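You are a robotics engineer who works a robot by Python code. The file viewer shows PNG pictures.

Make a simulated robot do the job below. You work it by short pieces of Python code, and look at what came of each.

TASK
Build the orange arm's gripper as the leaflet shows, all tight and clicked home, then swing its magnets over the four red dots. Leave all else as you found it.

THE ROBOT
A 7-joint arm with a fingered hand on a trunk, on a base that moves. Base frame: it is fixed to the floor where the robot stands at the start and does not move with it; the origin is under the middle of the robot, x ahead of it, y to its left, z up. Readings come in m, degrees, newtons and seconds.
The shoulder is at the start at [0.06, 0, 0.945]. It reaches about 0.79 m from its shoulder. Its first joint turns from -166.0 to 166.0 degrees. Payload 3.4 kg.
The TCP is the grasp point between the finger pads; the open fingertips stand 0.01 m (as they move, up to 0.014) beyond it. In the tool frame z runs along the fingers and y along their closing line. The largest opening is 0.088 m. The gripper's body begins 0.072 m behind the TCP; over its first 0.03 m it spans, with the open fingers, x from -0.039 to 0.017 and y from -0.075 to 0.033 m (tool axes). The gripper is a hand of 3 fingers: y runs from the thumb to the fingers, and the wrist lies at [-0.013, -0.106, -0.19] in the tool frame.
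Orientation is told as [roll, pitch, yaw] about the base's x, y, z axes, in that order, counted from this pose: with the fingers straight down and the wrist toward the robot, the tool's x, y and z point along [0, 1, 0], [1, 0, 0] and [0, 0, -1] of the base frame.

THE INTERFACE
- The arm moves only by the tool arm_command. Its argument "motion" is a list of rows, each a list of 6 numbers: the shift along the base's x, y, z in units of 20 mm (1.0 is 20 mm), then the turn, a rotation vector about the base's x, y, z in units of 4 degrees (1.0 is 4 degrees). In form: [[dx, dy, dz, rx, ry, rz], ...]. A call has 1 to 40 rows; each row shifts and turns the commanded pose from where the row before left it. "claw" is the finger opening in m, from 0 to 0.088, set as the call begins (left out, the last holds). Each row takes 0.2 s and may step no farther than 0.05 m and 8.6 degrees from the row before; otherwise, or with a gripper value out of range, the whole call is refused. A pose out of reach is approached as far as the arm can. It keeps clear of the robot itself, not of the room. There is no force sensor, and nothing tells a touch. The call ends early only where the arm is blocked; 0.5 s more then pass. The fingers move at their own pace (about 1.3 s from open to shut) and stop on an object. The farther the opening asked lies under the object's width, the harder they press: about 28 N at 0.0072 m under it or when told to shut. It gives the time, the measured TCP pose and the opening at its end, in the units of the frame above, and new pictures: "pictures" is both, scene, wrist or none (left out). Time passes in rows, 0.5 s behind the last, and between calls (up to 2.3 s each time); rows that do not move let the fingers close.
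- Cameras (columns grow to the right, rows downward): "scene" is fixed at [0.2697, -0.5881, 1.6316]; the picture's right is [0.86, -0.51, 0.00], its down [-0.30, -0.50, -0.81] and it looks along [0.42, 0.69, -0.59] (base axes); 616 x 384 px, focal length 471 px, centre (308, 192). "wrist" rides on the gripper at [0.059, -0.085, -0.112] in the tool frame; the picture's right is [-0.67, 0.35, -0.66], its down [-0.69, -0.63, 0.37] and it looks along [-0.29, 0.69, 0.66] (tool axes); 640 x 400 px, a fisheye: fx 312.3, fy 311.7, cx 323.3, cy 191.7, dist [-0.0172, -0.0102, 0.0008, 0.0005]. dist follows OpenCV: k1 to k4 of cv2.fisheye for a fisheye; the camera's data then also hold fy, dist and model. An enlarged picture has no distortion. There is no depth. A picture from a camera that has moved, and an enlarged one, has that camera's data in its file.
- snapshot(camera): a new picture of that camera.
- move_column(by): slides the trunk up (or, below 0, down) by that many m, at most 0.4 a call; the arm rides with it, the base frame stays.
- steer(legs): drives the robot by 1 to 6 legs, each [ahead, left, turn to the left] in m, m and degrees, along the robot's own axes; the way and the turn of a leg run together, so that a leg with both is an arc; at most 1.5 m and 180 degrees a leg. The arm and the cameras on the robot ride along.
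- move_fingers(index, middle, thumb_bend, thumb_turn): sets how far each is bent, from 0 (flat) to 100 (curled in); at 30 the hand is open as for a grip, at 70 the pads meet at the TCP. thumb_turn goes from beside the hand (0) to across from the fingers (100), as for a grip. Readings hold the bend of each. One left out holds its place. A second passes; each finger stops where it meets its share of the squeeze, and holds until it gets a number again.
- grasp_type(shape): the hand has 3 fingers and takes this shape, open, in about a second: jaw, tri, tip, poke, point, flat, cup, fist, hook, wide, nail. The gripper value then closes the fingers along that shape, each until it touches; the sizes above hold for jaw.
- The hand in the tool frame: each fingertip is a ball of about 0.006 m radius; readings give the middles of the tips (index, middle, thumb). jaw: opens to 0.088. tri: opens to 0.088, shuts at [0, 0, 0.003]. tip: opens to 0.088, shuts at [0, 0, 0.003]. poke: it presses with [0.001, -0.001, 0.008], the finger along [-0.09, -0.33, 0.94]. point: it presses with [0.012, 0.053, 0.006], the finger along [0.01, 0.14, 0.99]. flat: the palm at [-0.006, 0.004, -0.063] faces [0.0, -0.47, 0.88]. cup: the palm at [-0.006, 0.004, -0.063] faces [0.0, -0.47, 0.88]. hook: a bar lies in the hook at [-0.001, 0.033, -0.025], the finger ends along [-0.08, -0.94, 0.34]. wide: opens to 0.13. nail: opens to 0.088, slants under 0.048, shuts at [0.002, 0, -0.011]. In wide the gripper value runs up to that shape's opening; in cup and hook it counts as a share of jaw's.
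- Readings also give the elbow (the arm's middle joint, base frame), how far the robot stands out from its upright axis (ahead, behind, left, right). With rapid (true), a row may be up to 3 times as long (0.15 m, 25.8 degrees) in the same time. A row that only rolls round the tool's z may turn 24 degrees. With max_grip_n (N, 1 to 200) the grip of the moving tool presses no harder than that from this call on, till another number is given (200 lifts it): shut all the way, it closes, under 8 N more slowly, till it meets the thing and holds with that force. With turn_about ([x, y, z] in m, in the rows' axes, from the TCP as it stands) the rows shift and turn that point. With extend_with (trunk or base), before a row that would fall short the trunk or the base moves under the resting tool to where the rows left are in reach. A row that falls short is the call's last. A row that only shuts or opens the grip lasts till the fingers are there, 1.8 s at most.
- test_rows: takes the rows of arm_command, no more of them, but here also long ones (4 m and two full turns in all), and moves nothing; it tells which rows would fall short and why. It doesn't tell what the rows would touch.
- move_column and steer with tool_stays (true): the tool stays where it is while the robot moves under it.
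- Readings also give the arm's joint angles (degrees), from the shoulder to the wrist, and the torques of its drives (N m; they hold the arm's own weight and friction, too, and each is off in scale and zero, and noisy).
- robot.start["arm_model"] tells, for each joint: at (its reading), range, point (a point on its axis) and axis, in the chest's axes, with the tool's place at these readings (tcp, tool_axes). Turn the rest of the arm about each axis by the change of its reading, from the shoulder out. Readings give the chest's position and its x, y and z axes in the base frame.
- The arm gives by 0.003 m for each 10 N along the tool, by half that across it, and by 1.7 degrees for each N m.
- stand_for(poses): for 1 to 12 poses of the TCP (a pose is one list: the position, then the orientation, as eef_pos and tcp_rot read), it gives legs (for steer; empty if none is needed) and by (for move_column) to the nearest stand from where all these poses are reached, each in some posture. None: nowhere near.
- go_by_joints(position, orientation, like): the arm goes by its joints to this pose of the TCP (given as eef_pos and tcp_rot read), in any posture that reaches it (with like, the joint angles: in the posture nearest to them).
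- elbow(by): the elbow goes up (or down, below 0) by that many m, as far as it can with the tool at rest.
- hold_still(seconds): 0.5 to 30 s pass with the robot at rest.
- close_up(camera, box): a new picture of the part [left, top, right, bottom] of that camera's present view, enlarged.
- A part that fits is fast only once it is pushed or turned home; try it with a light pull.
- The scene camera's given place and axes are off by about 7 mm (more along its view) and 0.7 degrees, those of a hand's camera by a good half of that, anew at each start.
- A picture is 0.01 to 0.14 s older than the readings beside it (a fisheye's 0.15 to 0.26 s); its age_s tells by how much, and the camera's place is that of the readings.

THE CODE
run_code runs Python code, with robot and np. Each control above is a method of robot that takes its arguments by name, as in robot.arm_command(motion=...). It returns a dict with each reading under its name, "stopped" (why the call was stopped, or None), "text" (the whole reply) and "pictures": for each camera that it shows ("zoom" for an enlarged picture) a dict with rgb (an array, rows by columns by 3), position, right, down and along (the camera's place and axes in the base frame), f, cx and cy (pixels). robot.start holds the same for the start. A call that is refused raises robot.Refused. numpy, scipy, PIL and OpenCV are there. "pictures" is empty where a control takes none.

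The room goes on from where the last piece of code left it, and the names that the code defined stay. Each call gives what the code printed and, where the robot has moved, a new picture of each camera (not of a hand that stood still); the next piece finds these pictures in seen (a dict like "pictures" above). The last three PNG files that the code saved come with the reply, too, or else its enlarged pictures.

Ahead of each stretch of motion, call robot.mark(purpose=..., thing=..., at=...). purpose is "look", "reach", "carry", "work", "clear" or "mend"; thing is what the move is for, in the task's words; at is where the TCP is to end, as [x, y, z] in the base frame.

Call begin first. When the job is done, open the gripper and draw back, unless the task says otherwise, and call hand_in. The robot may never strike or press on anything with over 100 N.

Request:
begin()

```text
The code runs in /workdir/runs/start0.
time_s: 0.0
eef_pos: [0.2864, 0.1541, 1.2793]
tcp_rot: [0.0, 0.0, 0.1]
finger_gap: 0.0876
shape: jaw
bend: [30.0, 30.0, 30.0, 97.0]
fingertips: [[0.0046, 0.0487, 0.0021], [-0.0084, 0.0503, 0.0026], [0.0, -0.0498, 0.0007]]
joint angles: [-17.1, -4.8, 26.2, 43.5, -24.1, 110.7, 29.0]
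joint torques: [0.05, -2.71, -0.1, -2.94, -0.15, -0.42, 0.01]
elbow: [0.0646, 0.0164, 1.2081]
trunk travel left (down, up): [-0.418, 0.172]
robot x, y, heading: [-0.0003, -0.0011, 0.0]
stands out: [0.35, 0.245, 0.24, 0.236]
chest position: [-0.0022, 0.0005, 0.9443]
chest axes: [[1.0, 0.0, 0.0007], [0.0, 1.0, -0.0007], [-0.0007, 0.0007, 1.0]]
at 0 s; pictures: scene, wrist
```

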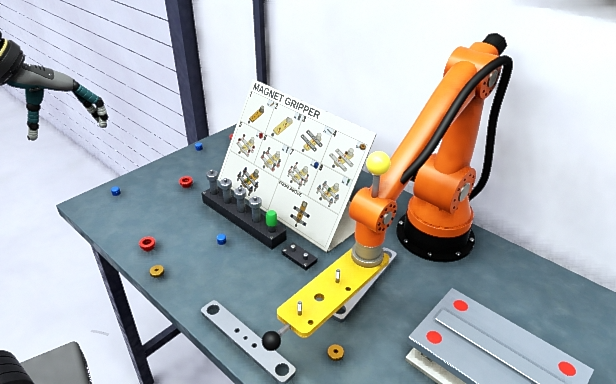

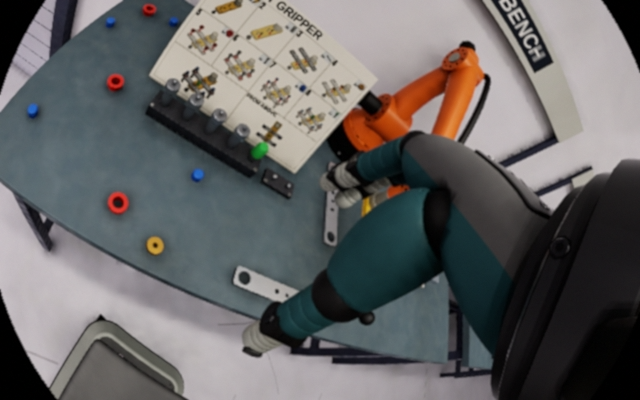

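```python
from PIL import Image
import cv2, os
print(robot.start.keys())
print(robot.start['arm_model'])
def save(p,name):
    Image.fromarray(p['rgb']).save(name)
r=robot.close_up(camera='scene',box=[205,70,385,255])
print(r.keys(), r['pictures'].keys())
z=r['pictures']['zoom']; print({k:v for k,v in z.items() if k!='rgb'}, z['rgb'].shape)
save(z,'a.png')
r=robot.close_up(camera='wrist',box=[140,0,390,190]); z=r['pictures']['zoom'];save(z,'b.png'); print(z['rgb'].shape)
```

```text
dict_keys(['stopped', 'text', 'time_s', 'eef_pos', 'tcp_rot', 'finger_gap', 'shape', 'bend', 'fingertips', 'joint angles', 'joint torques', 'elbow', 'trunk travel left (down, up)', 'robot x, y, heading', 'stands out', 'chest position', 'chest axes', 'pictures', 'arm_model'])
{'at': [-17.12, -4.76, 26.18, 43.49, -24.12, 110.66, 29.03], 'range': [[-164.0, 164.0], [-84.0, 118.0], [-147.0, 147.0], [2.0, 147.0], [-164.0, 164.0], [-115.0, 115.0], [-172.0, 172.0]], 'point': [[0.0606, -0.0006, -0.1532], [0.0607, -0.0007, 0.0003], [0.0545, -0.0027, 0.0782], [0.065, 0.0162, 0.2623], [0.0891, 0.0436, 0.361], [0.1824, 0.1393, 0.5245], [0.2245, 0.1394, 0.4686]], 'axis': [[-0.0007, 0.0007, -1.0], [-0.2943, 0.9557, 0.0009], [-0.0786, -0.0252, 0.9966], [-0.6844, 0.7282, -0.0356], [0.4418, 0.4531, 0.7743], [-0.3876, 0.8748, -0.2907], [0.6012, 0.0008, -0.7991]], 'slides': [False, False, False, False, False, False, False], 'tcp': [0.2882, 0.1522, 0.3346], 'tool_axes': [[0.0003, 1.0, 0.0012], [1.0, -0.0003, -0.0008], [-0.0008, 0.0012, -1.0]]}
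dict_keys(['stopped', 'text', '2.08 times; it has an f, cx and cy of its own', 'pictures']) dict_keys(['zoom'])
{'position': array([ 0.2697, -0.5881,  1.6316]), 'right': array([ 0.8576, -0.5143,  0.    ]), 'down': array([-0.3018, -0.5032, -0.8097]), 'along': array([ 0.4165,  0.6944, -0.5868]), 'f': 977.6, 'cx': 335.0, 'cy': 253.2, 'age_s': 0.046} (384, 616, 3)
(640, 640, 3)
at 0 s; pictures: a.png, b.png
```

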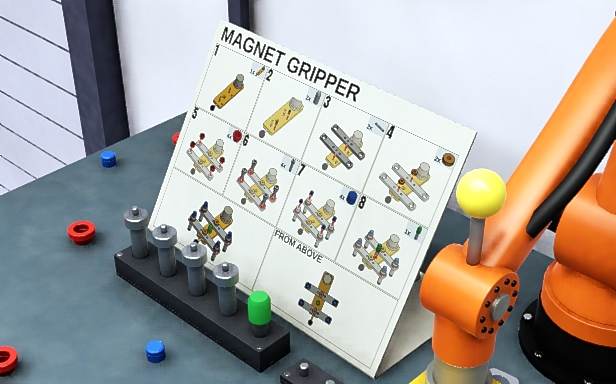

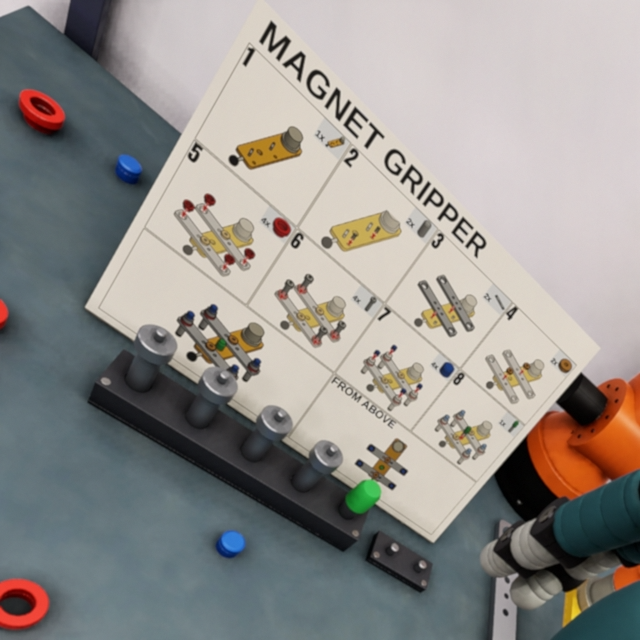

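```python
def zoom(cam,box,name=None):
    r=robot.close_up(camera=cam,box=[int(b) for b in box]); z=r['pictures']['zoom']
    if name: save(z,name)
    return z
zs=[]
for b in [[240,90,304,134],[270,105,334,149],[295,120,359,164],[315,135,379,179]]:
    zs.append(zoom('scene',b)['rgb'])
Image.fromarray(np.vstack([np.hstack(zs[:2]),np.hstack(zs[2:])])).save('a.png')
zs=[]
for b in [[218,125,282,169],[240,138,304,182],[268,153,332,197],[298,168,362,212]]:
    zs.append(zoom('scene',b)['rgb'])
Image.fromarray(np.vstack([np.hstack(zs[:2]),np.hstack(zs[2:])])).save('b.png')
zs=[]
for b in [[215,160,279,204],[268,190,332,234]]:
    zs.append(zoom('scene',b)['rgb'])
Image.fromarray(np.hstack(zs[:2])).save('c.png')
```

```text
at 0 s; pictures: a.png, b.png, c.png
```

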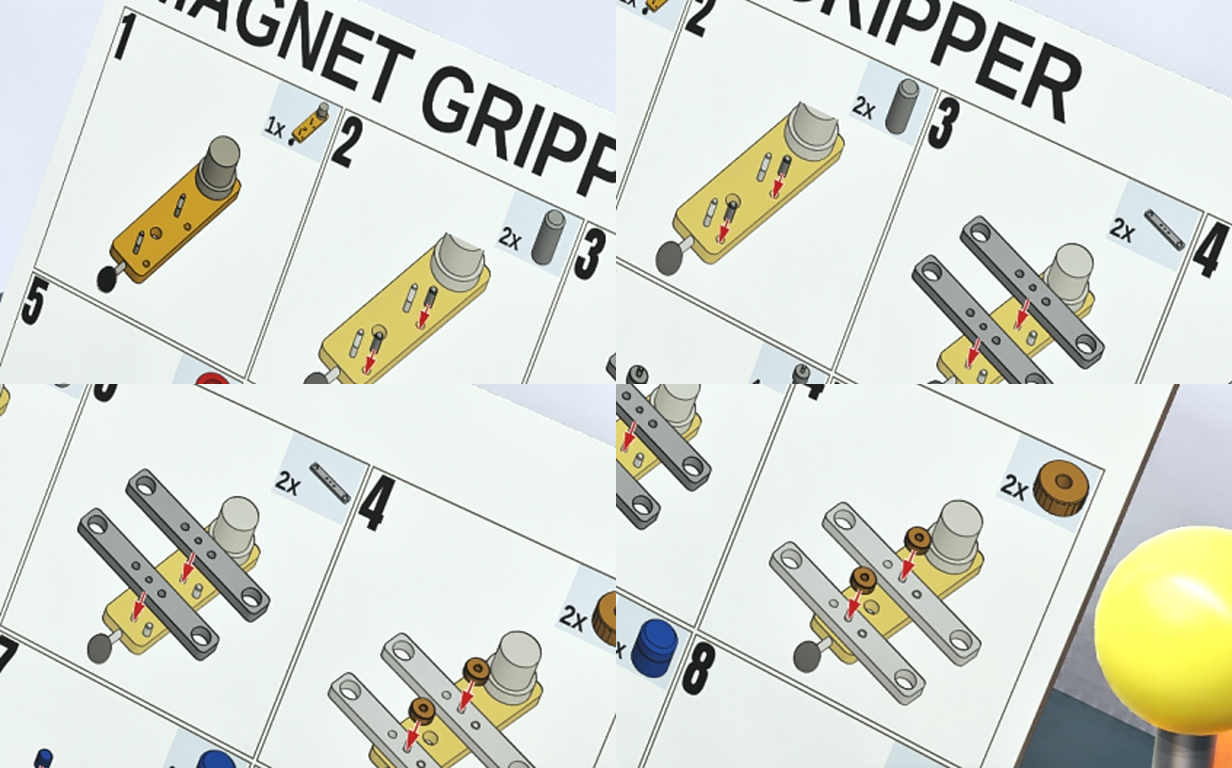

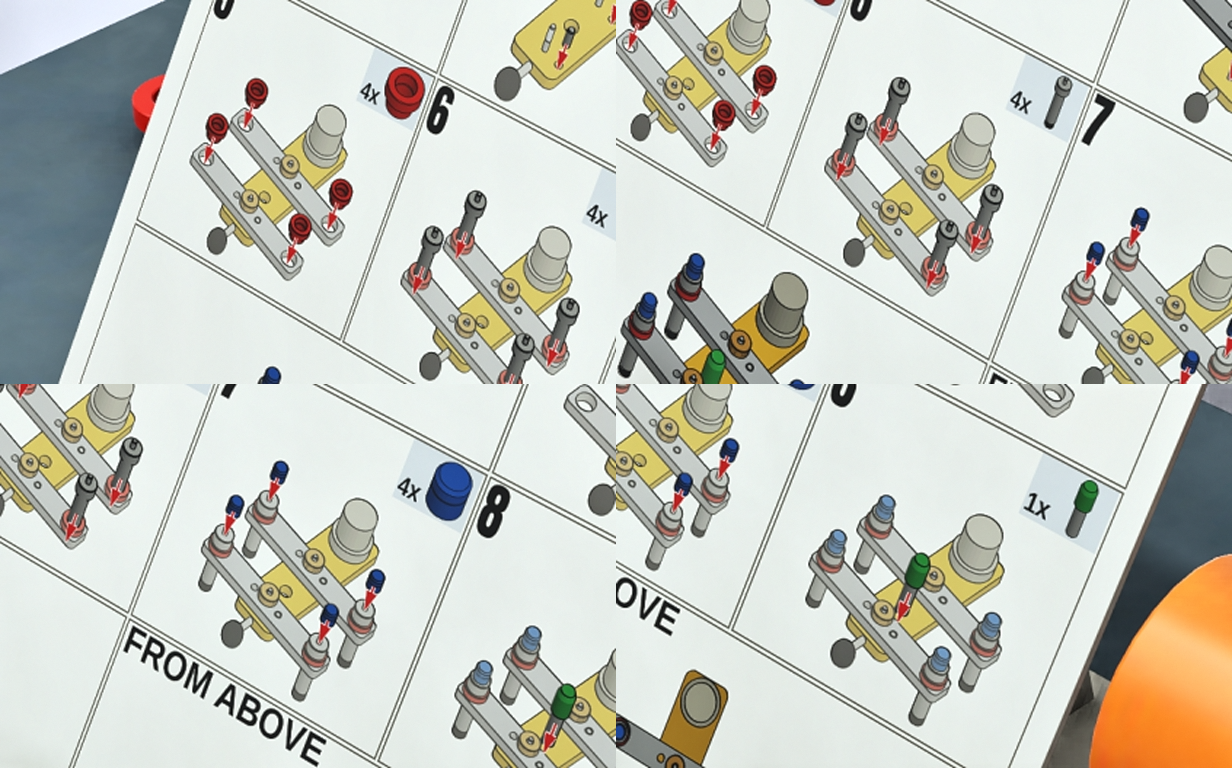

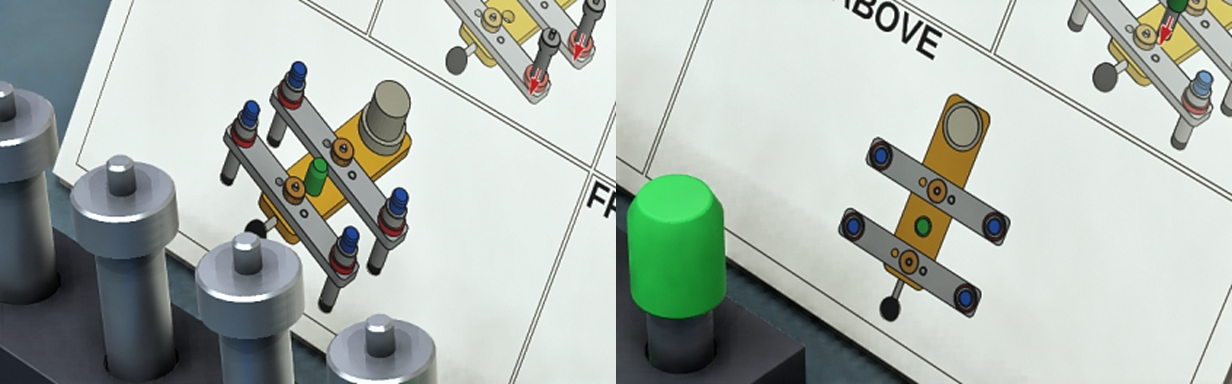

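```python
z1=zoom('scene',[250,230,410,330],'a.png')
z2=zoom('scene',[190,280,350,384],'b.png')
z3=zoom('scene',[400,270,616,384],'c.png')
```

```text
at 0 s; pictures: a.png, b.png, c.png
```

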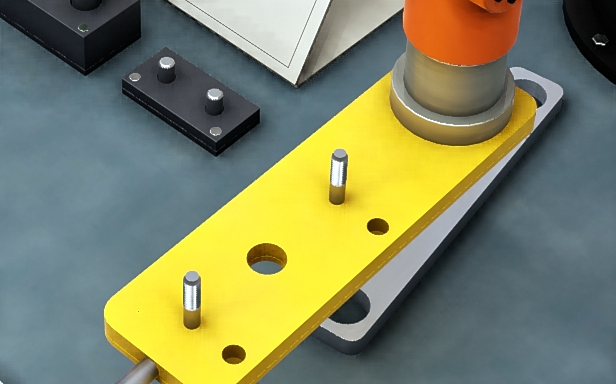

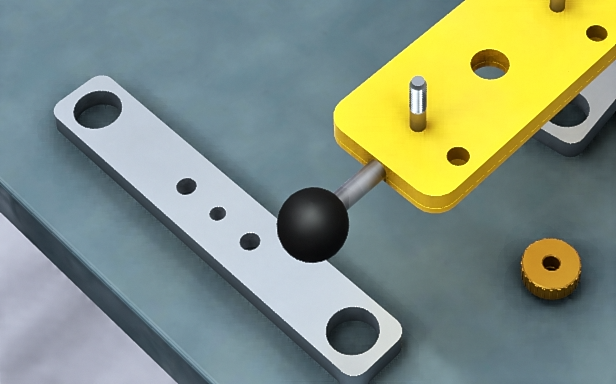

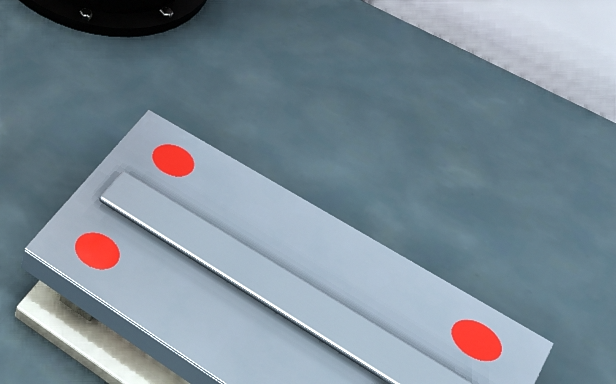

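```python
z1=zoom('scene',[50,110,290,290],'a.png')
z2=zoom('scene',[330,20,616,300],'b.png')
z3=zoom('wrist',[0,0,480,400],'c.png')
S0=robot.start['pictures']
print({k:{a:b for a,b in v.items() if a!='rgb'} for k,v in S0.items()})
print({a:b for a,b in z3.items() if a!='rgb'})
```

```text
{'scene': {'position': array([ 0.2697, -0.5881,  1.6316]), 'right': array([ 0.8576, -0.5143,  0.    ]), 'down': array([-0.3018, -0.5032, -0.8097]), 'along': array([ 0.4165,  0.6944, -0.5868]), 'f': 471.0, 'cx': 308.0, 'cy': 192.0, 'age_s': 0.046}, 'wrist': {'position': array([0.2007, 0.2138, 1.3902]), 'right': array([ 0.3483, -0.6699,  0.6557]), 'down': array([-0.6293, -0.6855, -0.3661]), 'along': array([ 0.6947, -0.2851, -0.6603]), 'f': 312.3, 'cx': 323.3, 'cy': 191.7, 'fy': 311.7, 'dist': array([-0.0172, -0.0102,  0.0008,  0.0005]), 'model': 'fisheye', 'age_s': 0.23}}
{'position': array([0.2007, 0.2138, 1.3902]), 'right': array([ 0.3483, -0.6699,  0.6557]), 'down': array([-0.6293, -0.6855, -0.3661]), 'along': array([ 0.6947, -0.2851, -0.6603]), 'f': 149.2, 'cx': 319.8, 'cy': 319.8, 'age_s': 0.23}
at 0 s; pictures: a.png, b.png, c.png
```

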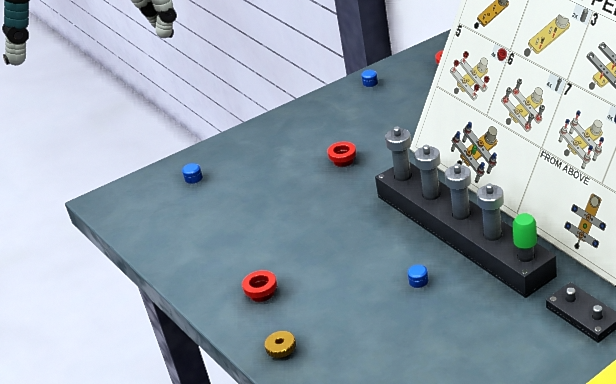

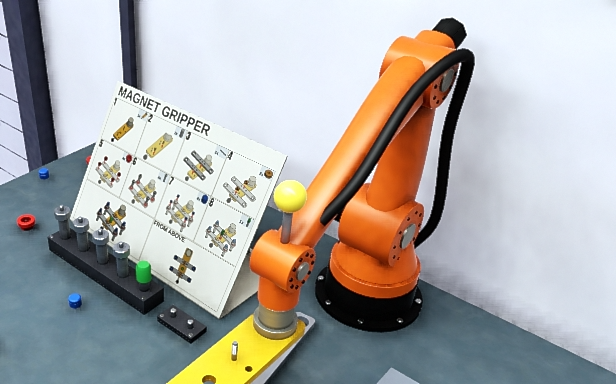

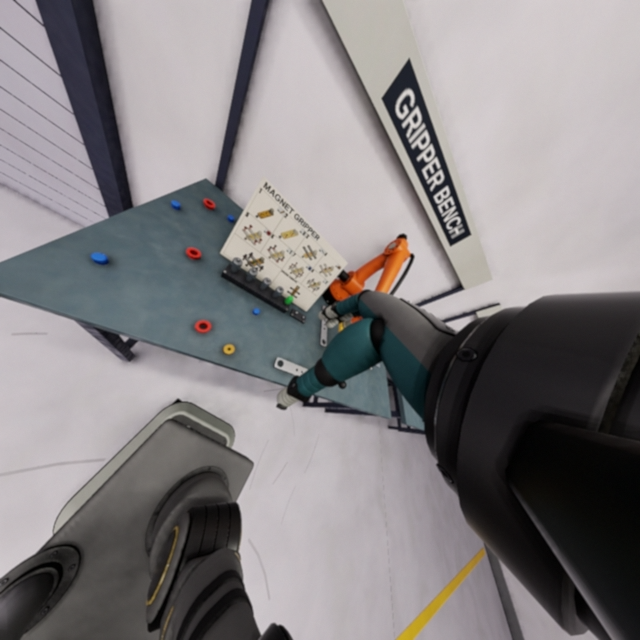

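```python
lib = r'''
import numpy as np, cv2
from PIL import Image, ImageDraw
from scipy.spatial.transform import Rotation as Rot
def camR(p): return np.array([p['right'],p['down'],p['along']],float).T
def ray(p,uv):
    u,v=uv
    if p.get('model')=='fisheye':
        K=np.array([[p['f'],0,p['cx']],[0,p['fy'],p['cy']],[0,0,1.]])
        x=(u-p['cx'])/p['f']; y=(v-p['cy'])/p['fy']; td=np.hypot(x,y); k=p['dist']; t=td
        for _ in range(20): t=td/(1+k[0]*t**2+k[1]*t**4+k[2]*t**6+k[3]*t**8)
        d=np.array([x/td*np.sin(t),y/td*np.sin(t),np.cos(t)]) if td>1e-9 else np.array([0,0,1.])
    else:
        d=np.array([(u-p['cx'])/p['f'],(v-p['cy'])/p['f'],1.])
    d=camR(p)@d
    return np.array(p['position'],float), d/np.linalg.norm(d)
def proj(p,X):
    c=camR(p).T@(np.array(X,float)-p['position'])
    if p.get('model')=='fisheye':
        r=np.hypot(c[0],c[1]); t=np.arctan2(r,c[2]); k=p['dist']; td=t*(1+k[0]*t**2+k[1]*t**4+k[2]*t**6+k[3]*t**8)
        return np.array([p['cx']+p['f']*td*c[0]/r,p['cy']+p['fy']*td*c[1]/r])
    return np.array([p['cx']+p['f']*c[0]/c[2],p['cy']+p['f']*c[1]/c[2]])
def onz(p,uv,z):
    o,d=ray(p,uv); return o+d*(z-o[2])/d[2]
def tri(rs):
    A=np.zeros((3,3));b=np.zeros(3)
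    for o,d in rs:
        M=np.eye(3)-np.outer(d,d);A+=M;b+=M@o
    X=np.linalg.solve(A,b)
    return X,[float(np.linalg.norm(np.cross(X-o,d))) for o,d in rs]
R0=np.array([[0,1,0],[1,0,0],[0,0,-1.]]).T
def toolR(rpy): return Rot.from_euler('xyz',rpy,degrees=True).as_matrix()@R0
def rpy_of(R): return Rot.from_matrix(R@R0.T).as_euler('xyz',degrees=True)
'''
open('lib.py','w').write(lib); exec(lib)
np.set_printoptions(precision=4,suppress=True,linewidth=150)
sc,w0=S0['scene'],S0['wrist']
pairs={'blueA':((116,190),(33,110)),'blueB':((199,146),(111,21)),'blueC':((222,239),(198,175)),'redA':((148,243),(118,202)),'redB':((185,181),(115,81)),'nutA':((157,270),(155,245)),'green':((271.5,214),(261,149)),'barhole':((214,311),(244,277)),'knob':((271,341),(367,319)),'mag1':((212,172),(173,84))}
for k,(a,b) in pairs.items():
    print(k,*tri([ray(sc,a),ray(w0,b)]))
z=zoom('wrist',[60,0,240,120],'a.png')
z=zoom('wrist',[200,140,420,340],'b.png')
```

```text
blueA [0.3514 0.5412 0.9027] [0.003736149536339939, 0.003736149536339942]
blueB [0.6243 0.6571 0.8941] [0.005073600312766363, 0.005073600312766513]
blueC [0.5243 0.2361 0.8841] [0.002652185626127399, 0.0026521856261271255]
redA [0.3691 0.3031 0.8928] [0.001927583691169327, 0.001927583691169286]
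redB [0.5243 0.4934 0.8983] [0.003292182881345973, 0.003292182881345968]
nutA [0.3622 0.21   0.8893] [0.001799083458676739, 0.001799083458676936]
green [0.6312 0.1835 0.9487] [0.005459646792519912, 0.005459646792520014]
barhole [0.4299 0.0489 0.8788] [0.0006431358685074385, 0.0006431358685073585]
knob [ 0.458  -0.1574  0.9995] [0.0018984050101762146, 0.0018984050101761827]
mag1 [0.5688 0.3879 0.9695] [0.0059341257709756585, 0.005934125770975515]
at 0 s; pictures: a.png, b.png
```

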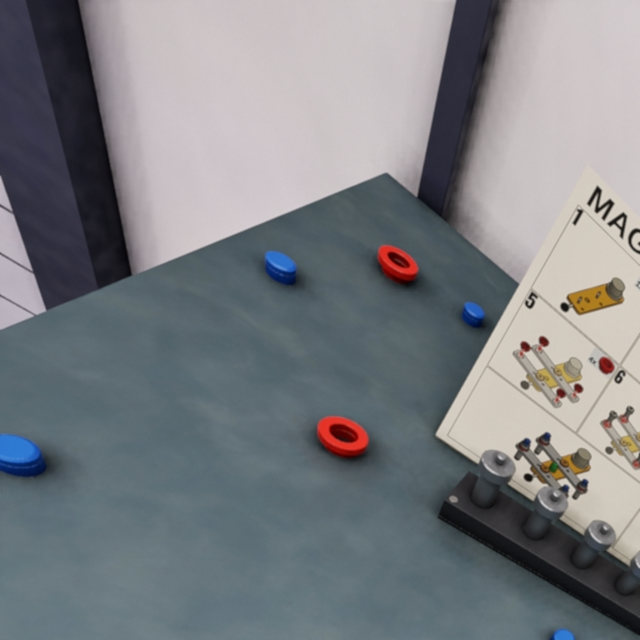

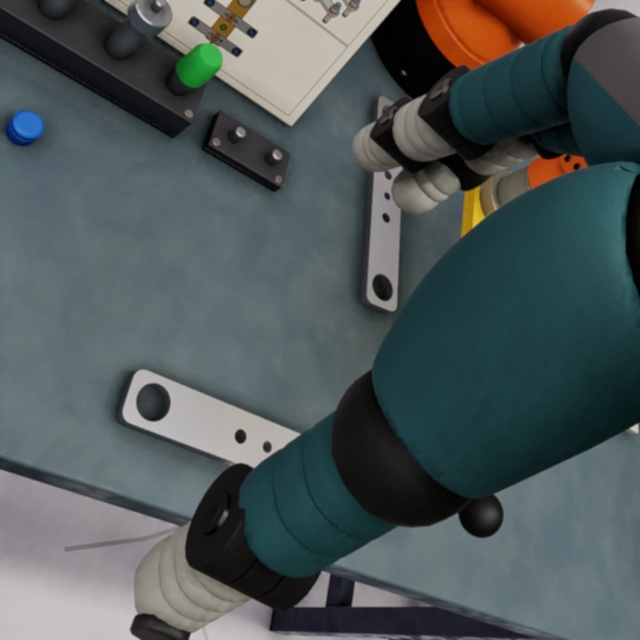

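```python
def topview(p,z,x0,x1,y0,y1,res=0.001,grid=0.1,img=None):
    xs=np.arange(x1,x0,-res); ys=np.arange(y1,y0,-res)
    X,Y=np.meshgrid(xs,ys,indexing='ij')
    P=np.stack([X,Y,np.full_like(X,z)],-1)
    c=(P-p['position'])@camR(p)
    if p.get('model')=='fisheye':
        r=np.hypot(c[...,0],c[...,1]); t=np.arctan2(r,c[...,2]); k=p['dist']; td=t*(1+k[0]*t**2+k[1]*t**4+k[2]*t**6+k[3]*t**8)
        u=p['cx']+p['f']*td*c[...,0]/r; v=p['cy']+p['fy']*td*c[...,1]/r
    else:
        u=p['cx']+p['f']*c[...,0]/c[...,2]; v=p['cy']+p['f']*c[...,1]/c[...,2]
    im=cv2.remap(p['rgb'],u.astype('f4'),v.astype('f4'),cv2.INTER_CUBIC)
    im=np.ascontiguousarray(im)
    if grid:
        for x in np.arange(np.ceil(x0/grid)*grid,x1,grid):
            r=int(round((x1-x)/res)); cv2.line(im,(0,r),(im.shape[1],r),(255,255,0),1); cv2.putText(im,'%.3f'%x,(2,r-2),0,0.4,(255,0,255),1)
        for y in np.arange(np.ceil(y0/grid)*grid,y1,grid):
            r=int(round((y1-y)/res)); cv2.line(im,(r,0),(r,im.shape[0]),(255,255,0),1); cv2.putText(im,'%.3f'%y,(r+2,12),0,0.4,(255,0,255),1)
    return im
Image.fromarray(topview(sc,0.872,0.2,1.15,-0.6,0.8,0.00125)).save('a.png')
Image.fromarray(topview(w0,0.872,0.2,1.15,-0.6,0.8,0.00125)).save('b.png')
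for n,uv in dict(stud1=(299.7,315),stud2=(337.7,283),hole=(319,297),d1=(310.5,322),d2=(348,288.7),flange=(367.5,257)).items():
    print(n,onz(sc,uv,1.0))
for n,uv in dict(dot1=(461,305),dot2=(434,337),dot3=(567,369)).items():
    print(n,onz(sc,uv,0.92))
```

```text
stud1 [ 0.5249 -0.1355  1.    ]
stud2 [ 0.62   -0.1082  1.    ]
hole [ 0.5736 -0.1187  1.    ]
d1 [ 0.533  -0.1572  1.    ]
d2 [ 0.6282 -0.129   1.    ]
flange [ 0.7066 -0.0818  1.    ]
dot1 [ 0.837  -0.2177  0.92  ]
dot2 [ 0.7404 -0.246   0.92  ]
dot3 [ 0.8883 -0.4104  0.92  ]
at 0 s; pictures: a.png, b.png
```

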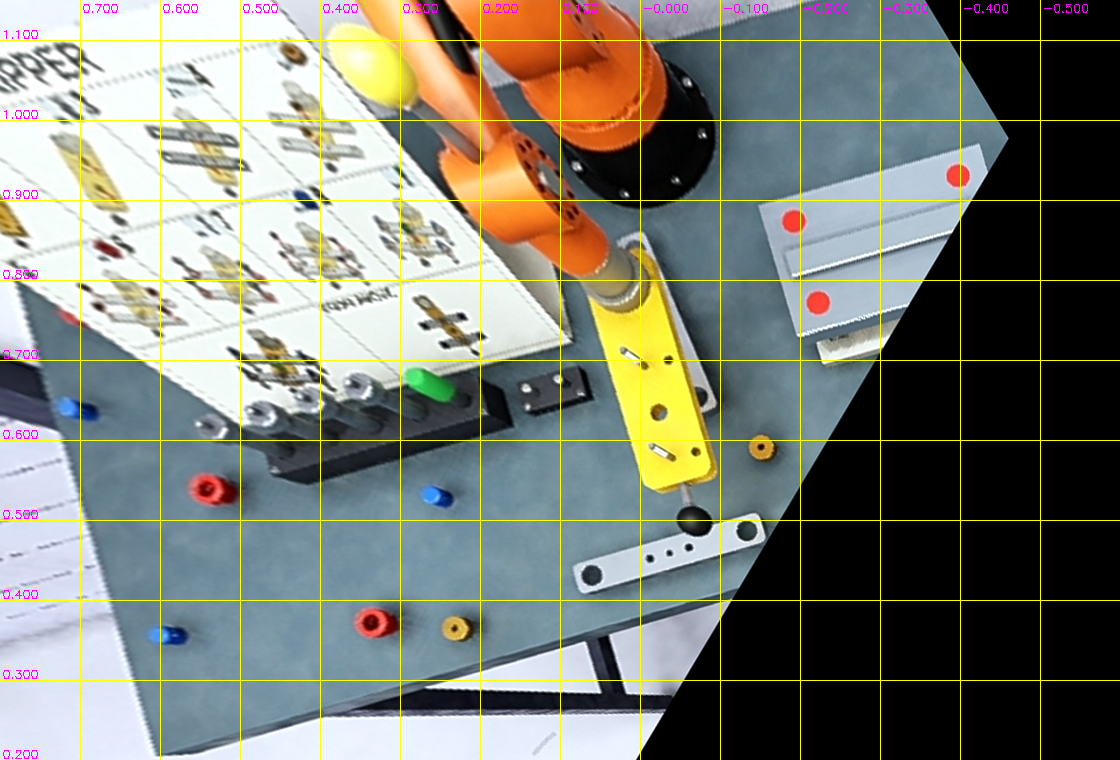

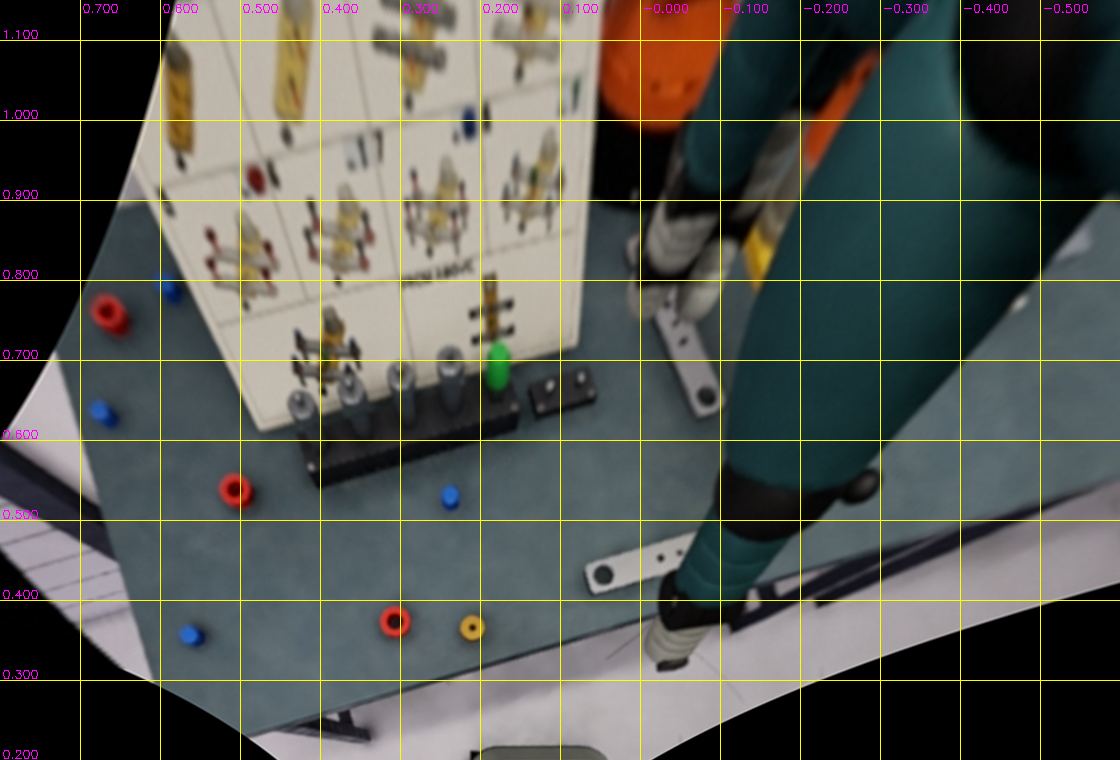

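```python
def zc(cam,uv,half=32):
    u,v=uv
    if cam=='scene': return zoom(cam,[round(u-half*1.6),round(v-half),round(u+half*1.6),round(v+half)])
    return zoom(cam,[round(u-half),round(v-half),round(u+half),round(v+half)])
def mosaic(ims,n,name):
    ims=list(ims)
    while len(ims)%n: ims.append(np.zeros_like(ims[0]))
    Image.fromarray(np.vstack([np.hstack(ims[i:i+n]) for i in range(0,len(ims),n)])).save(name)
Z={}
for k,uv in dict(dow=(299,255),pl1=(305,310),pl2=(345,280),nut=(152,257),cap=(222,239),mag=(235,195),grn=(265,215),bar2=(355,295)).items():
    Z[k]=zc('scene',uv,20 if k in('dow','cap','nut') else 32); print(k,Z[k]['f'],Z[k]['cx'],Z[k]['cy'])
mosaic([Z[k]['rgb'] for k in ['dow','pl1','pl2','nut']],2,'a.png')
mosaic([Z[k]['rgb'] for k in ['cap','mag','grn','bar2']],2,'b.png')
```

```text
dow 4521.3 394.4 -412.8
pl1 2825.8 326.0 -516.0
pl2 2825.8 86.0 -336.0
nut 4521.3 1805.6 -432.0
cap 4521.3 1133.6 -259.2
mag 2825.8 746.0 174.0
grn 2825.8 566.0 54.0
bar2 2825.8 26.0 -426.0
at 0 s; pictures: a.png, b.png
```

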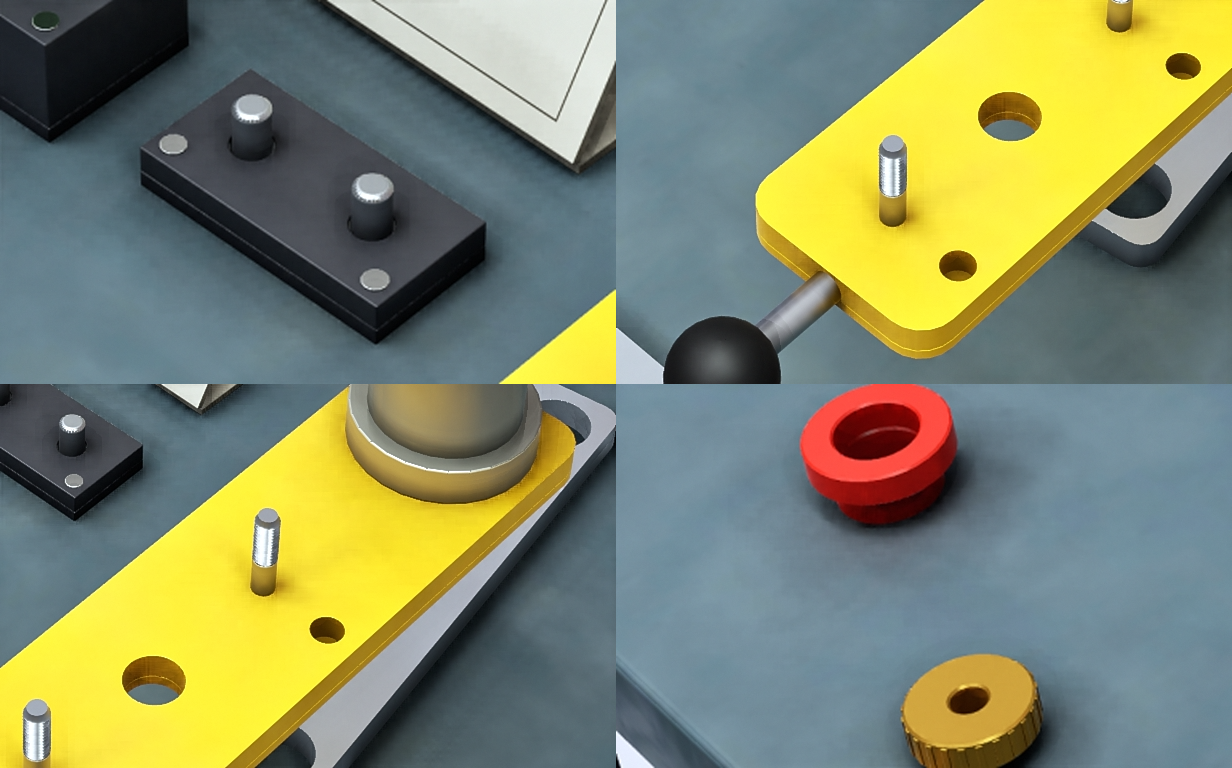

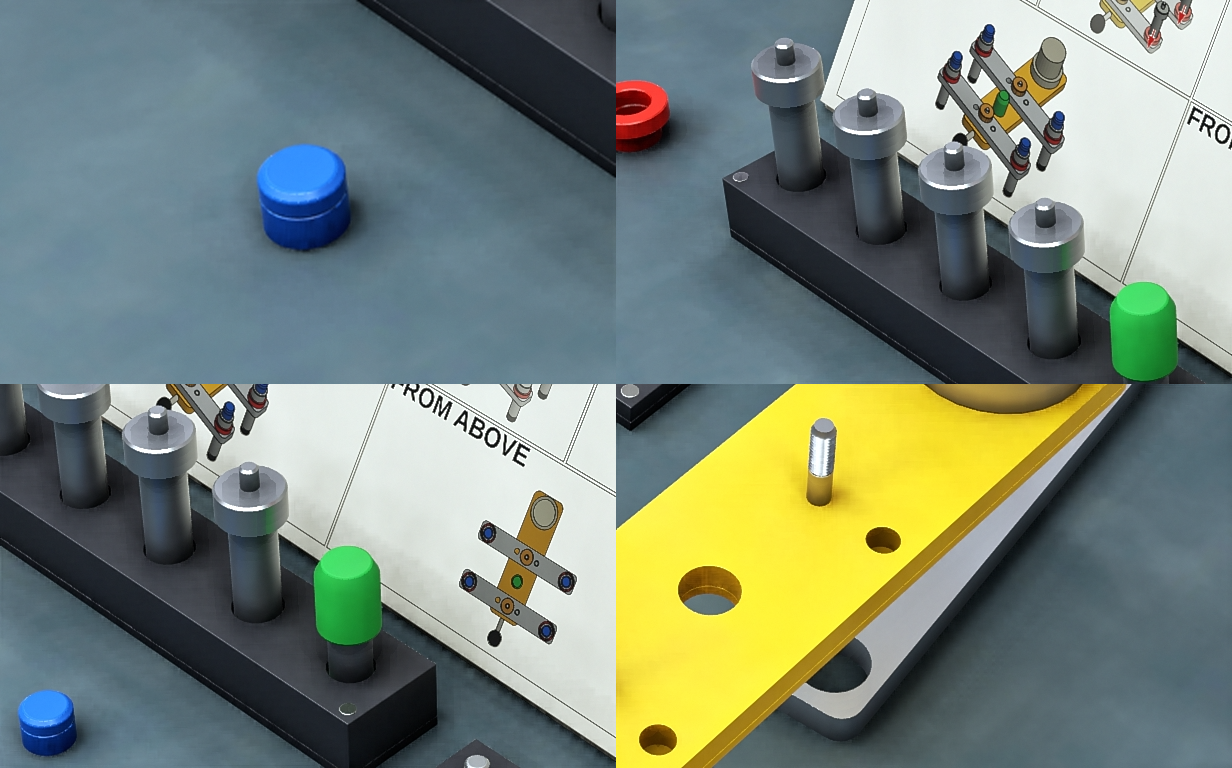

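```python
lib2=r'''
from scipy.optimize import least_squares
AM=robot.start['arm_model']
Q0=np.array(AM['at']); QR=np.array(AM['range']); JP=np.array(AM['point']); JA=np.array(AM['axis']); JA=JA/np.linalg.norm(JA,axis=1)[:,None]
TA=np.array(AM['tool_axes']).T
def fk(q,full=False):
    R=np.eye(3); t=np.zeros(3); pts=[]
    for i in range(7):
        pts.append(R@JP[i]+t)
        Ri=Rot.from_rotvec(JA[i]*np.radians(q[i]-Q0[i])).as_matrix()
        t=t+R@(JP[i]-Ri@JP[i]); R=R@Ri
    p=R@np.array(AM['tcp'])+t
    return (p,R@TA,np.array(pts)) if full else (p,R@TA)
def ik(p,R,chest,heading=0,q0=None,margin=3):
    H=Rot.from_euler('z',heading,degrees=True).as_matrix()
    pl=H.T@(np.array(p)-chest); Rl=H.T@R
    q0=Q0 if q0 is None else np.array(q0)
    def f(q):
        a,B=fk(q)
        return np.r_[(a-pl)*1000,Rot.from_matrix(B@Rl.T).as_rotvec()*300,(q-q0)*0.003]
    lo,hi=QR[:,0]+margin,QR[:,1]-margin
    s=least_squares(f,np.clip(q0,lo+.1,hi-.1),bounds=(lo,hi),max_nfev=80)
    return s.x,np.linalg.norm(s.fun[:6])
'''
open('lib2.py','w').write(lib2); exec(lib2)
print(fk(Q0,True)[2])
for name,p in dict(dowel=(0.67,0.1,0.89),hole1=(0.533,-0.157,1.01),hole2=(0.628,-0.13,1.01),bush=(0.65,-0.205,1.02),mag=(0.57,0.39,0.97),bar1=(0.46,-0.035,0.875),nut=(0.365,0.22,0.875)).items():
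  for cz in (0.944,1.05):
    out=[]
    for yaw in (-60,-30,0,16,45,75,105):
        q,e=ik(p,toolR([0,0,yaw]),np.array([0,0,cz])); out.append(round(e,1))
    print(name,cz,out)
print(robot.stand_for(poses=[[0.67,0.1,0.89,0,0,16],[0.533,-0.157,1.01,0,0,16],[0.628,-0.13,1.01,0,0,16]])['text'])
```

```text
[[ 0.0606 -0.0006 -0.1532]
 [ 0.0607 -0.0007  0.0003]
 [ 0.0545 -0.0027  0.0782]
 [ 0.065   0.0162  0.2623]
 [ 0.0891  0.0436  0.361 ]
 [ 0.1824  0.1393  0.5245]
 [ 0.2245  0.1394  0.4686]]
dowel 0.944 [np.float64(13.6), np.float64(0.0), np.float64(0.0), np.float64(0.0), np.float64(0.0), np.float64(27.7), np.float64(72.2)]
dowel 1.05 [np.float64(1.5), np.float64(0.0), np.float64(0.0), np.float64(0.0), np.float64(0.0), np.float64(15.9), np.float64(60.5)]
hole1 0.944 [np.float64(0.0), np.float64(0.0), np.float64(0.0), np.float64(0.0), np.float64(0.0), np.float64(8.8), np.float64(54.9)]
hole1 1.05 [np.float64(0.0), np.float64(0.0), np.float64(0.0), np.float64(0.0), np.float64(0.0), np.float64(0.0), np.float64(17.2)]
hole2 0.944 [np.float64(0.0), np.float64(0.0), np.float64(0.0), np.float64(0.0), np.float64(21.7), np.float64(64.2), np.float64(104.7)]
hole2 1.05 [np.float64(0.0), np.float64(0.0), np.float64(0.0), np.float64(0.0), np.float64(0.0), np.float64(35.5), np.float64(76.0)]
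bush 0.944 [np.float64(20.5), np.float64(5.1), np.float64(14.1), np.float64(28.1), np.float64(64.2), np.float64(107.7), np.float64(147.5)]
bush 1.05 [np.float64(0.0), np.float64(0.0), np.float64(0.0), np.float64(0.0), np.float64(35.0), np.float64(79.4), np.float64(118.8)]
mag 0.944 [np.float64(91.5), np.float64(48.2), np.float64(14.7), np.float64(4.6), np.float64(4.5), np.float64(28.1), np.float64(67.3)]
mag 1.05 [np.float64(69.9), np.float64(25.7), np.float64(0.0), np.float64(0.0), np.float64(0.0), np.float64(4.6), np.float64(45.4)]
bar1 0.944 [np.float64(0.0), np.float64(0.0), np.float64(0.0), np.float64(0.0), np.float64(0.0), np.float64(0.0), np.float64(0.0)]
bar1 1.05 [np.float64(0.0), np.float64(0.0), np.float64(0.0), np.float64(0.0), np.float64(0.0), np.float64(0.0), np.float64(0.0)]
nut 0.944 [np.float64(0.0), np.float64(0.0), np.float64(0.0), np.float64(0.0), np.float64(0.0), np.float64(0.0), np.float64(0.0)]
nut 1.05 [np.float64(0.0), np.float64(0.0), np.float64(0.0), np.float64(0.0), np.float64(0.0), np.float64(0.0), np.float64(0.0)]
legs: [[0.075, 0.0, 0.0]]
by: 0.1
at 0 s; pictures: scene, wrist
```

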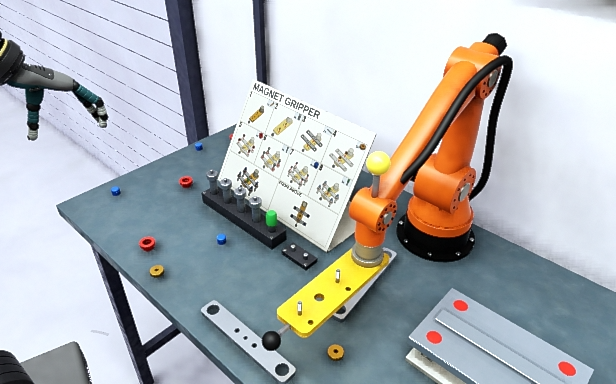

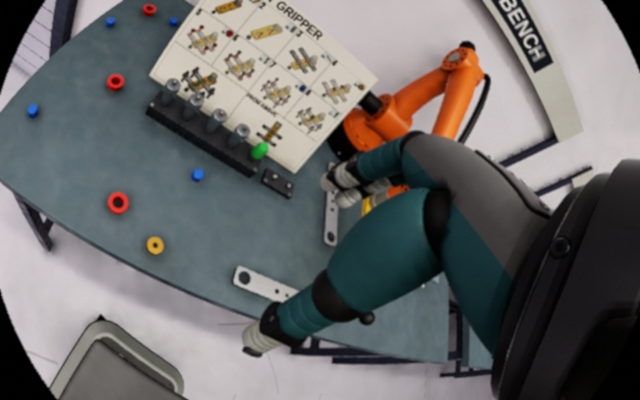

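```python
lib3=r'''
from scipy.ndimage import map_coordinates, gaussian_filter
def projN(p,P):
    c=(np.asarray(P,float)-p['position'])@camR(p)
    if p.get('model')=='fisheye':
        r=np.hypot(c[...,0],c[...,1]); t=np.arctan2(r,c[...,2]); k=p['dist']; td=t*(1+k[0]*t**2+k[1]*t**4+k[2]*t**6+k[3]*t**8)
        return np.stack([p['cx']+p['f']*td*c[...,0]/r,p['cy']+p['fy']*td*c[...,1]/r],-1)
    return np.stack([p['cx']+p['f']*c[...,0]/c[...,2],p['cy']+p['f']*c[...,1]/c[...,2]],-1)
def rect(p,X,half,n=300):
    # top view patch round X (x up, y left)
    s=(np.arange(n)-(n-1)/2)*2*half/n
    A,B=np.meshgrid(-s,-s,indexing='ij')
    P=np.stack([X[0]+A,X[1]+B,np.full_like(A,X[2])],-1)
    uv=projN(p,P).astype('f4')
    return cv2.remap(p['rgb'],uv[...,0],uv[...,1],cv2.INTER_CUBIC)
def rpx(X,half,n,Y):
    return ((n-1)/2-(Y[1]-X[1])*n/2/half,(n-1)/2-(Y[0]-X[0])*n/2/half)
def unrpx(X,half,n,uv):
    return np.array([X[0]-(uv[1]-(n-1)/2)*2*half/n,X[1]-(uv[0]-(n-1)/2)*2*half/n,X[2]])
'''
open('lib3.py','w').write(lib3); exec(lib3)
# hi-res store of the start views
def grab(cam,boxes): return [zoom(cam,b) for b in boxes]
SC0=grab('scene',[[u,v,u+102,v+64] for u in range(40,540,80) for v in range(120,330,50)])
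W0=grab('wrist',[[u,v,u+110,v+110] for u in range(10,340,80) for v in range(0,290,70)])
print(len(SC0),len(W0))
for z in W0[:2]+W0[10:11]: print({a:b for a,b in z.items() if a!='rgb'})
print(robot.snapshot(camera='wrist')['pictures']['wrist']['position'].tolist())
z=zoom('scene',[0,50,150,145],'a.png')
z=zoom('wrist',[200,130,420,380],'b.png')
z=zoom('scene',[0,250,220,384],'c.png')
```

```text
Traceback (most recent call last):
  File "code9", line 25, in <module>
    SC0=grab('scene',[[u,v,u+102,v+64] for u in range(40,540,80) for v in range(120,330,50)])
  File "code9", line 24, in grab
    def grab(cam,boxes): return [zoom(cam,b) for b in boxes]
                                 ~~~~^^^^^^^
  File "code2", line 3, in zoom
    r=robot.close_up(camera=cam,box=[int(b) for b in box]); z=r['pictures']['zoom']
Refused: 622 is not a number from 0 to 616
at 0 s; pictures: 059_zoom.png, 060_zoom.png, 061_zoom.png
```

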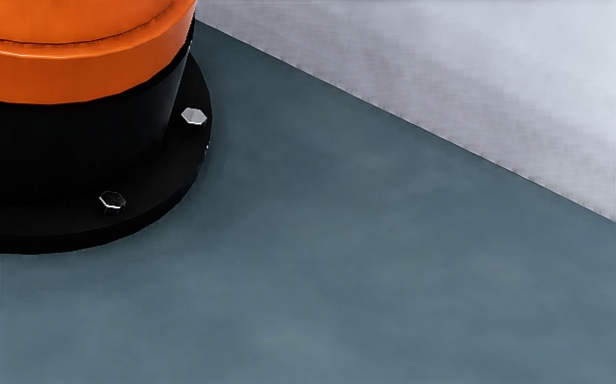

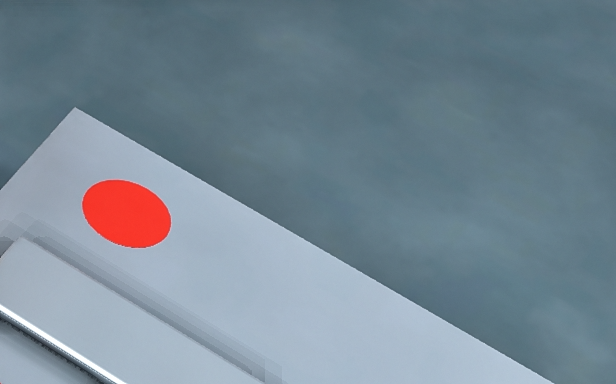

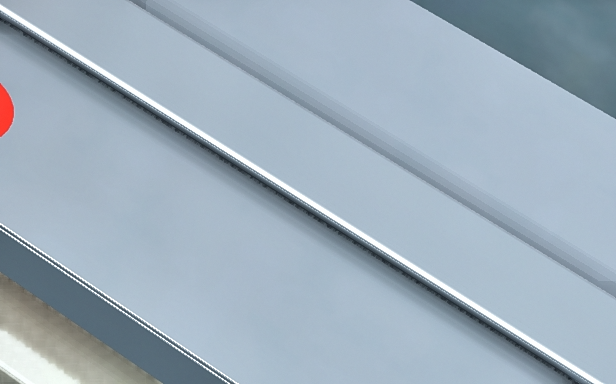

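```python
def zoom(cam,box,name=None):
    W,H=(616,384) if cam=='scene' else (640,400)
    l,t,r_,b=[int(round(x)) for x in box]; w=min(r_-l,W);h=min(b-t,H)
    l=min(max(l,0),W-w); t=min(max(t,0),H-h)
    z=robot.close_up(camera=cam,box=[l,t,l+w,t+h])['pictures']['zoom']
    if name: save(z,name)
    return z
import time; t=time.time()
SC0=grab('scene',[[u,v,u+102,v+64] for u in range(40,540,80) for v in range(120,330,50)])
W0=grab('wrist',[[u,v,u+110,v+110] for u in range(10,340,80) for v in range(0,290,70)])
print(len(SC0),len(W0),time.time()-t)
for z in W0[:2]+W0[10:11]: print({a:b for a,b in z.items() if a!='rgb'})
print(robot.snapshot(camera='wrist')['pictures']['wrist']['position'].tolist())
z=zoom('scene',[0,50,150,145],'a.png'); SCF0=z
z=zoom('wrist',[200,130,420,380],'b.png'); WF0=z
z=zoom('scene',[0,250,220,384],'c.png')
```

```text
35 25 66.85223889350891
{'position': array([0.2007, 0.2138, 1.3902]), 'right': array([ 0.3483, -0.6699,  0.6557]), 'down': array([-0.6293, -0.6855, -0.3661]), 'along': array([ 0.6947, -0.2851, -0.6603]), 'f': 350.9, 'cx': 752.4, 'cy': 752.4, 'age_s': 0.23}
{'position': array([0.2007, 0.2138, 1.3902]), 'right': array([ 0.3483, -0.6699,  0.6557]), 'down': array([-0.6293, -0.6855, -0.3661]), 'along': array([ 0.6947, -0.2851, -0.6603]), 'f': 567.1, 'cx': 1077.4, 'cy': 542.2, 'age_s': 0.23}
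{'position': array([0.2007, 0.2138, 1.3902]), 'right': array([ 0.3483, -0.6699,  0.6557]), 'down': array([-0.6293, -0.6855, -0.3661]), 'along': array([ 0.6947, -0.2851, -0.6603]), 'f': 1202.8, 'cx': 791.1, 'cy': 965.0, 'age_s': 0.23}
[0.2007, 0.2138, 1.3902]
at 0 s; pictures: a.png, b.png, c.png
```

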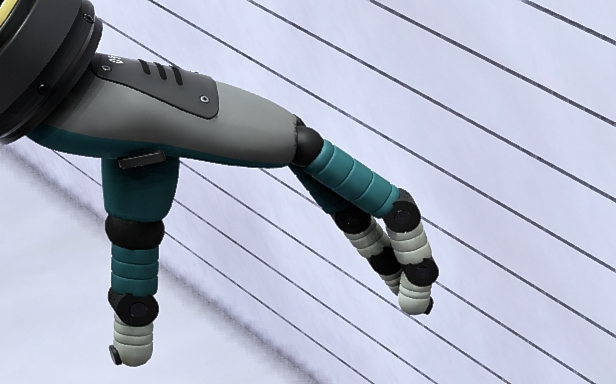

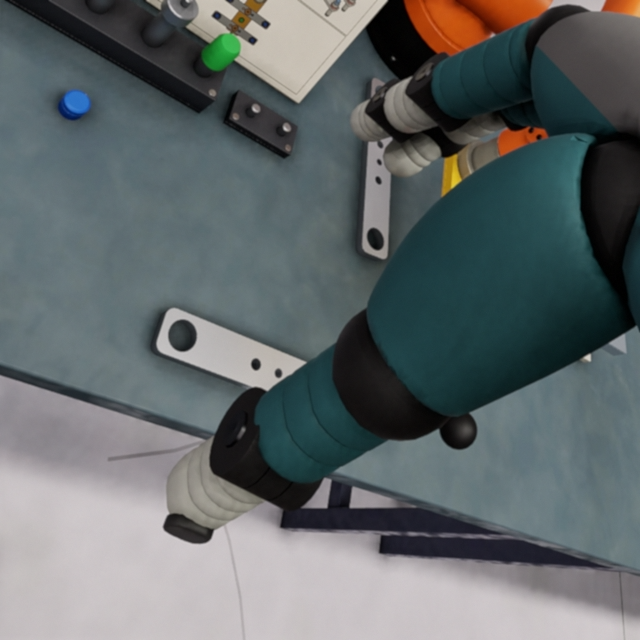

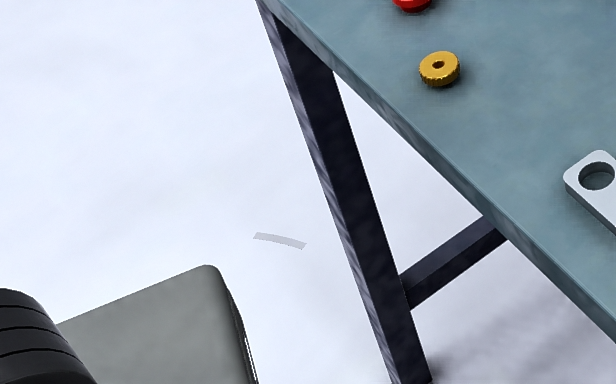

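```python
LAST={}
def st(r,show=True):
    global LAST
    LAST=r
    if show: print('t=%.1f'%r['time_s'],'pos',r['eef_pos'],'rot',r['tcp_rot'],'gap',r['finger_gap'],'stop',r['stopped'],'\n  q',r['joint angles'],'tips',r['fingertips'],'base',r['robot x, y, heading'],'chest',r['chest position'])
    return r
robot.mark(purpose='reach',thing='first dowel',at=[0.665,0.12,0.9])
r=st(robot.steer(legs=[[0.12,0,0]]))
print(r['text'])
w1=robot.snapshot(camera='wrist')['pictures']['wrist']
print({a:b for a,b in w1.items() if a!='rgb'})
```

```text
t=1.5 pos [0.4082, 0.155, 1.2788] rot [-0.1, -0.1, 0.1] gap 0.0877 stop None 
  q [-17.1, -4.8, 26.2, 43.6, -24.1, 110.6, 29.1] tips [[0.0046, 0.0487, 0.0021], [-0.0084, 0.0503, 0.0026], [0.0, -0.0498, 0.0007]] base [0.1178, 0.0028, -0.1] chest [0.1194, 0.0004, 0.9444]
time_s: 1.5
eef_pos: [0.4082, 0.155, 1.2788]
tcp_rot: [-0.1, -0.1, 0.1]
finger_gap: 0.0877
shape: jaw
bend: [30.0, 30.0, 30.0, 97.0]
fingertips: [[0.0046, 0.0487, 0.0021], [-0.0084, 0.0503, 0.0026], [0.0, -0.0498, 0.0007]]
joint angles: [-17.1, -4.8, 26.2, 43.6, -24.1, 110.6, 29.1]
joint torques: [-0.12, -2.57, 0.04, -3.04, -0.18, -0.39, 0.01]
elbow: [0.1856, 0.0186, 1.2066]
trunk travel left (down, up): [-0.418, 0.172]
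robot x, y, heading: [0.1178, 0.0028, -0.1]
stands out: [0.35, 0.255, 0.24, 0.238]
chest position: [0.1194, 0.0004, 0.9444]
chest axes: [[1.0, -0.0001, 0.0006], [0.0001, 1.0, -0.0007], [-0.0006, 0.0007, 1.0]]
{'position': array([0.3216, 0.2137, 1.3906]), 'right': array([ 0.3461, -0.67  ,  0.6568]), 'down': array([-0.6296, -0.6848, -0.3667]), 'along': array([ 0.6956, -0.2866, -0.6588]), 'f': 312.3, 'cx': 323.3, 'cy': 191.7, 'fy': 311.7, 'dist': array([-0.0172, -0.0102,  0.0008,  0.0005]), 'model': 'fisheye', 'age_s': 0.243}
at 2 s; pictures: scene, wrist
```

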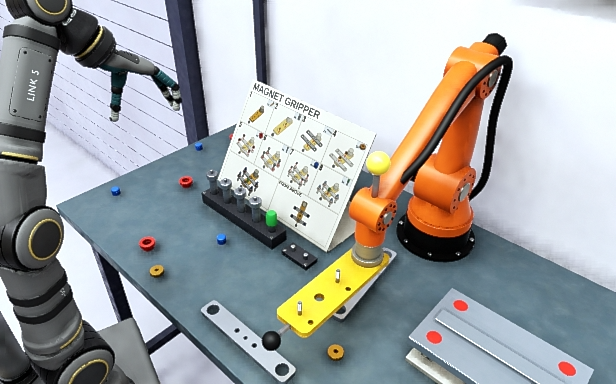

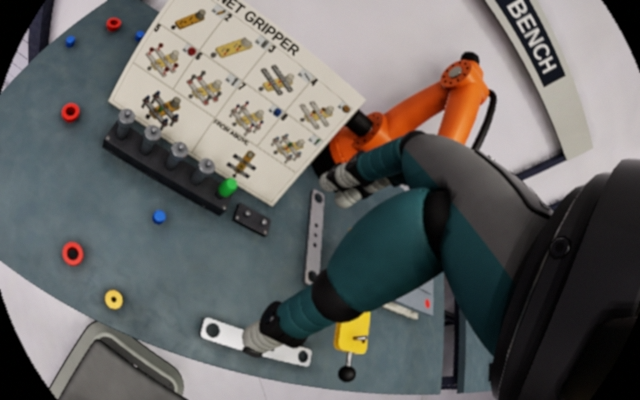

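```python
W1=grab('wrist',[[u,v,u+120,v+120] for u in range(45,340,100) for v in range(0,290,93)])
SCF1=zoom('scene',[95,70,197,134])
R1=LAST
r=st(robot.move_column(by=0.13,tool_stays=True))
print(r['elbow'])
w1b=robot.snapshot(camera='wrist')['pictures']['wrist']
print({a:b for a,b in w1b.items() if a!='rgb'})
save(SCF1,'a.png')
```

```text
t=4.0 pos [0.4067, 0.1542, 1.28] rot [0.0, -0.1, 0.1] gap 0.0877 stop None 
  q [-18.2, -29.8, 16.0, 95.8, -12.2, 81.8, 32.8] tips [[0.0046, 0.0487, 0.0021], [-0.0084, 0.0503, 0.0026], [0.0, -0.0498, 0.0007]] base [0.1177, 0.0028, -0.1] chest [0.119, 0.0001, 1.0741]
[0.0818, -0.021, 1.3168]
{'position': array([0.3211, 0.2128, 1.3907]), 'right': array([ 0.3473, -0.6694,  0.6567]), 'down': array([-0.6286, -0.6859, -0.3667]), 'along': array([ 0.6958, -0.2855, -0.659 ]), 'f': 312.3, 'cx': 323.3, 'cy': 191.7, 'fy': 311.7, 'dist': array([-0.0172, -0.0102,  0.0008,  0.0005]), 'model': 'fisheye', 'age_s': 0.23}
at 4 s; pictures: scene, wrist, a.png
```

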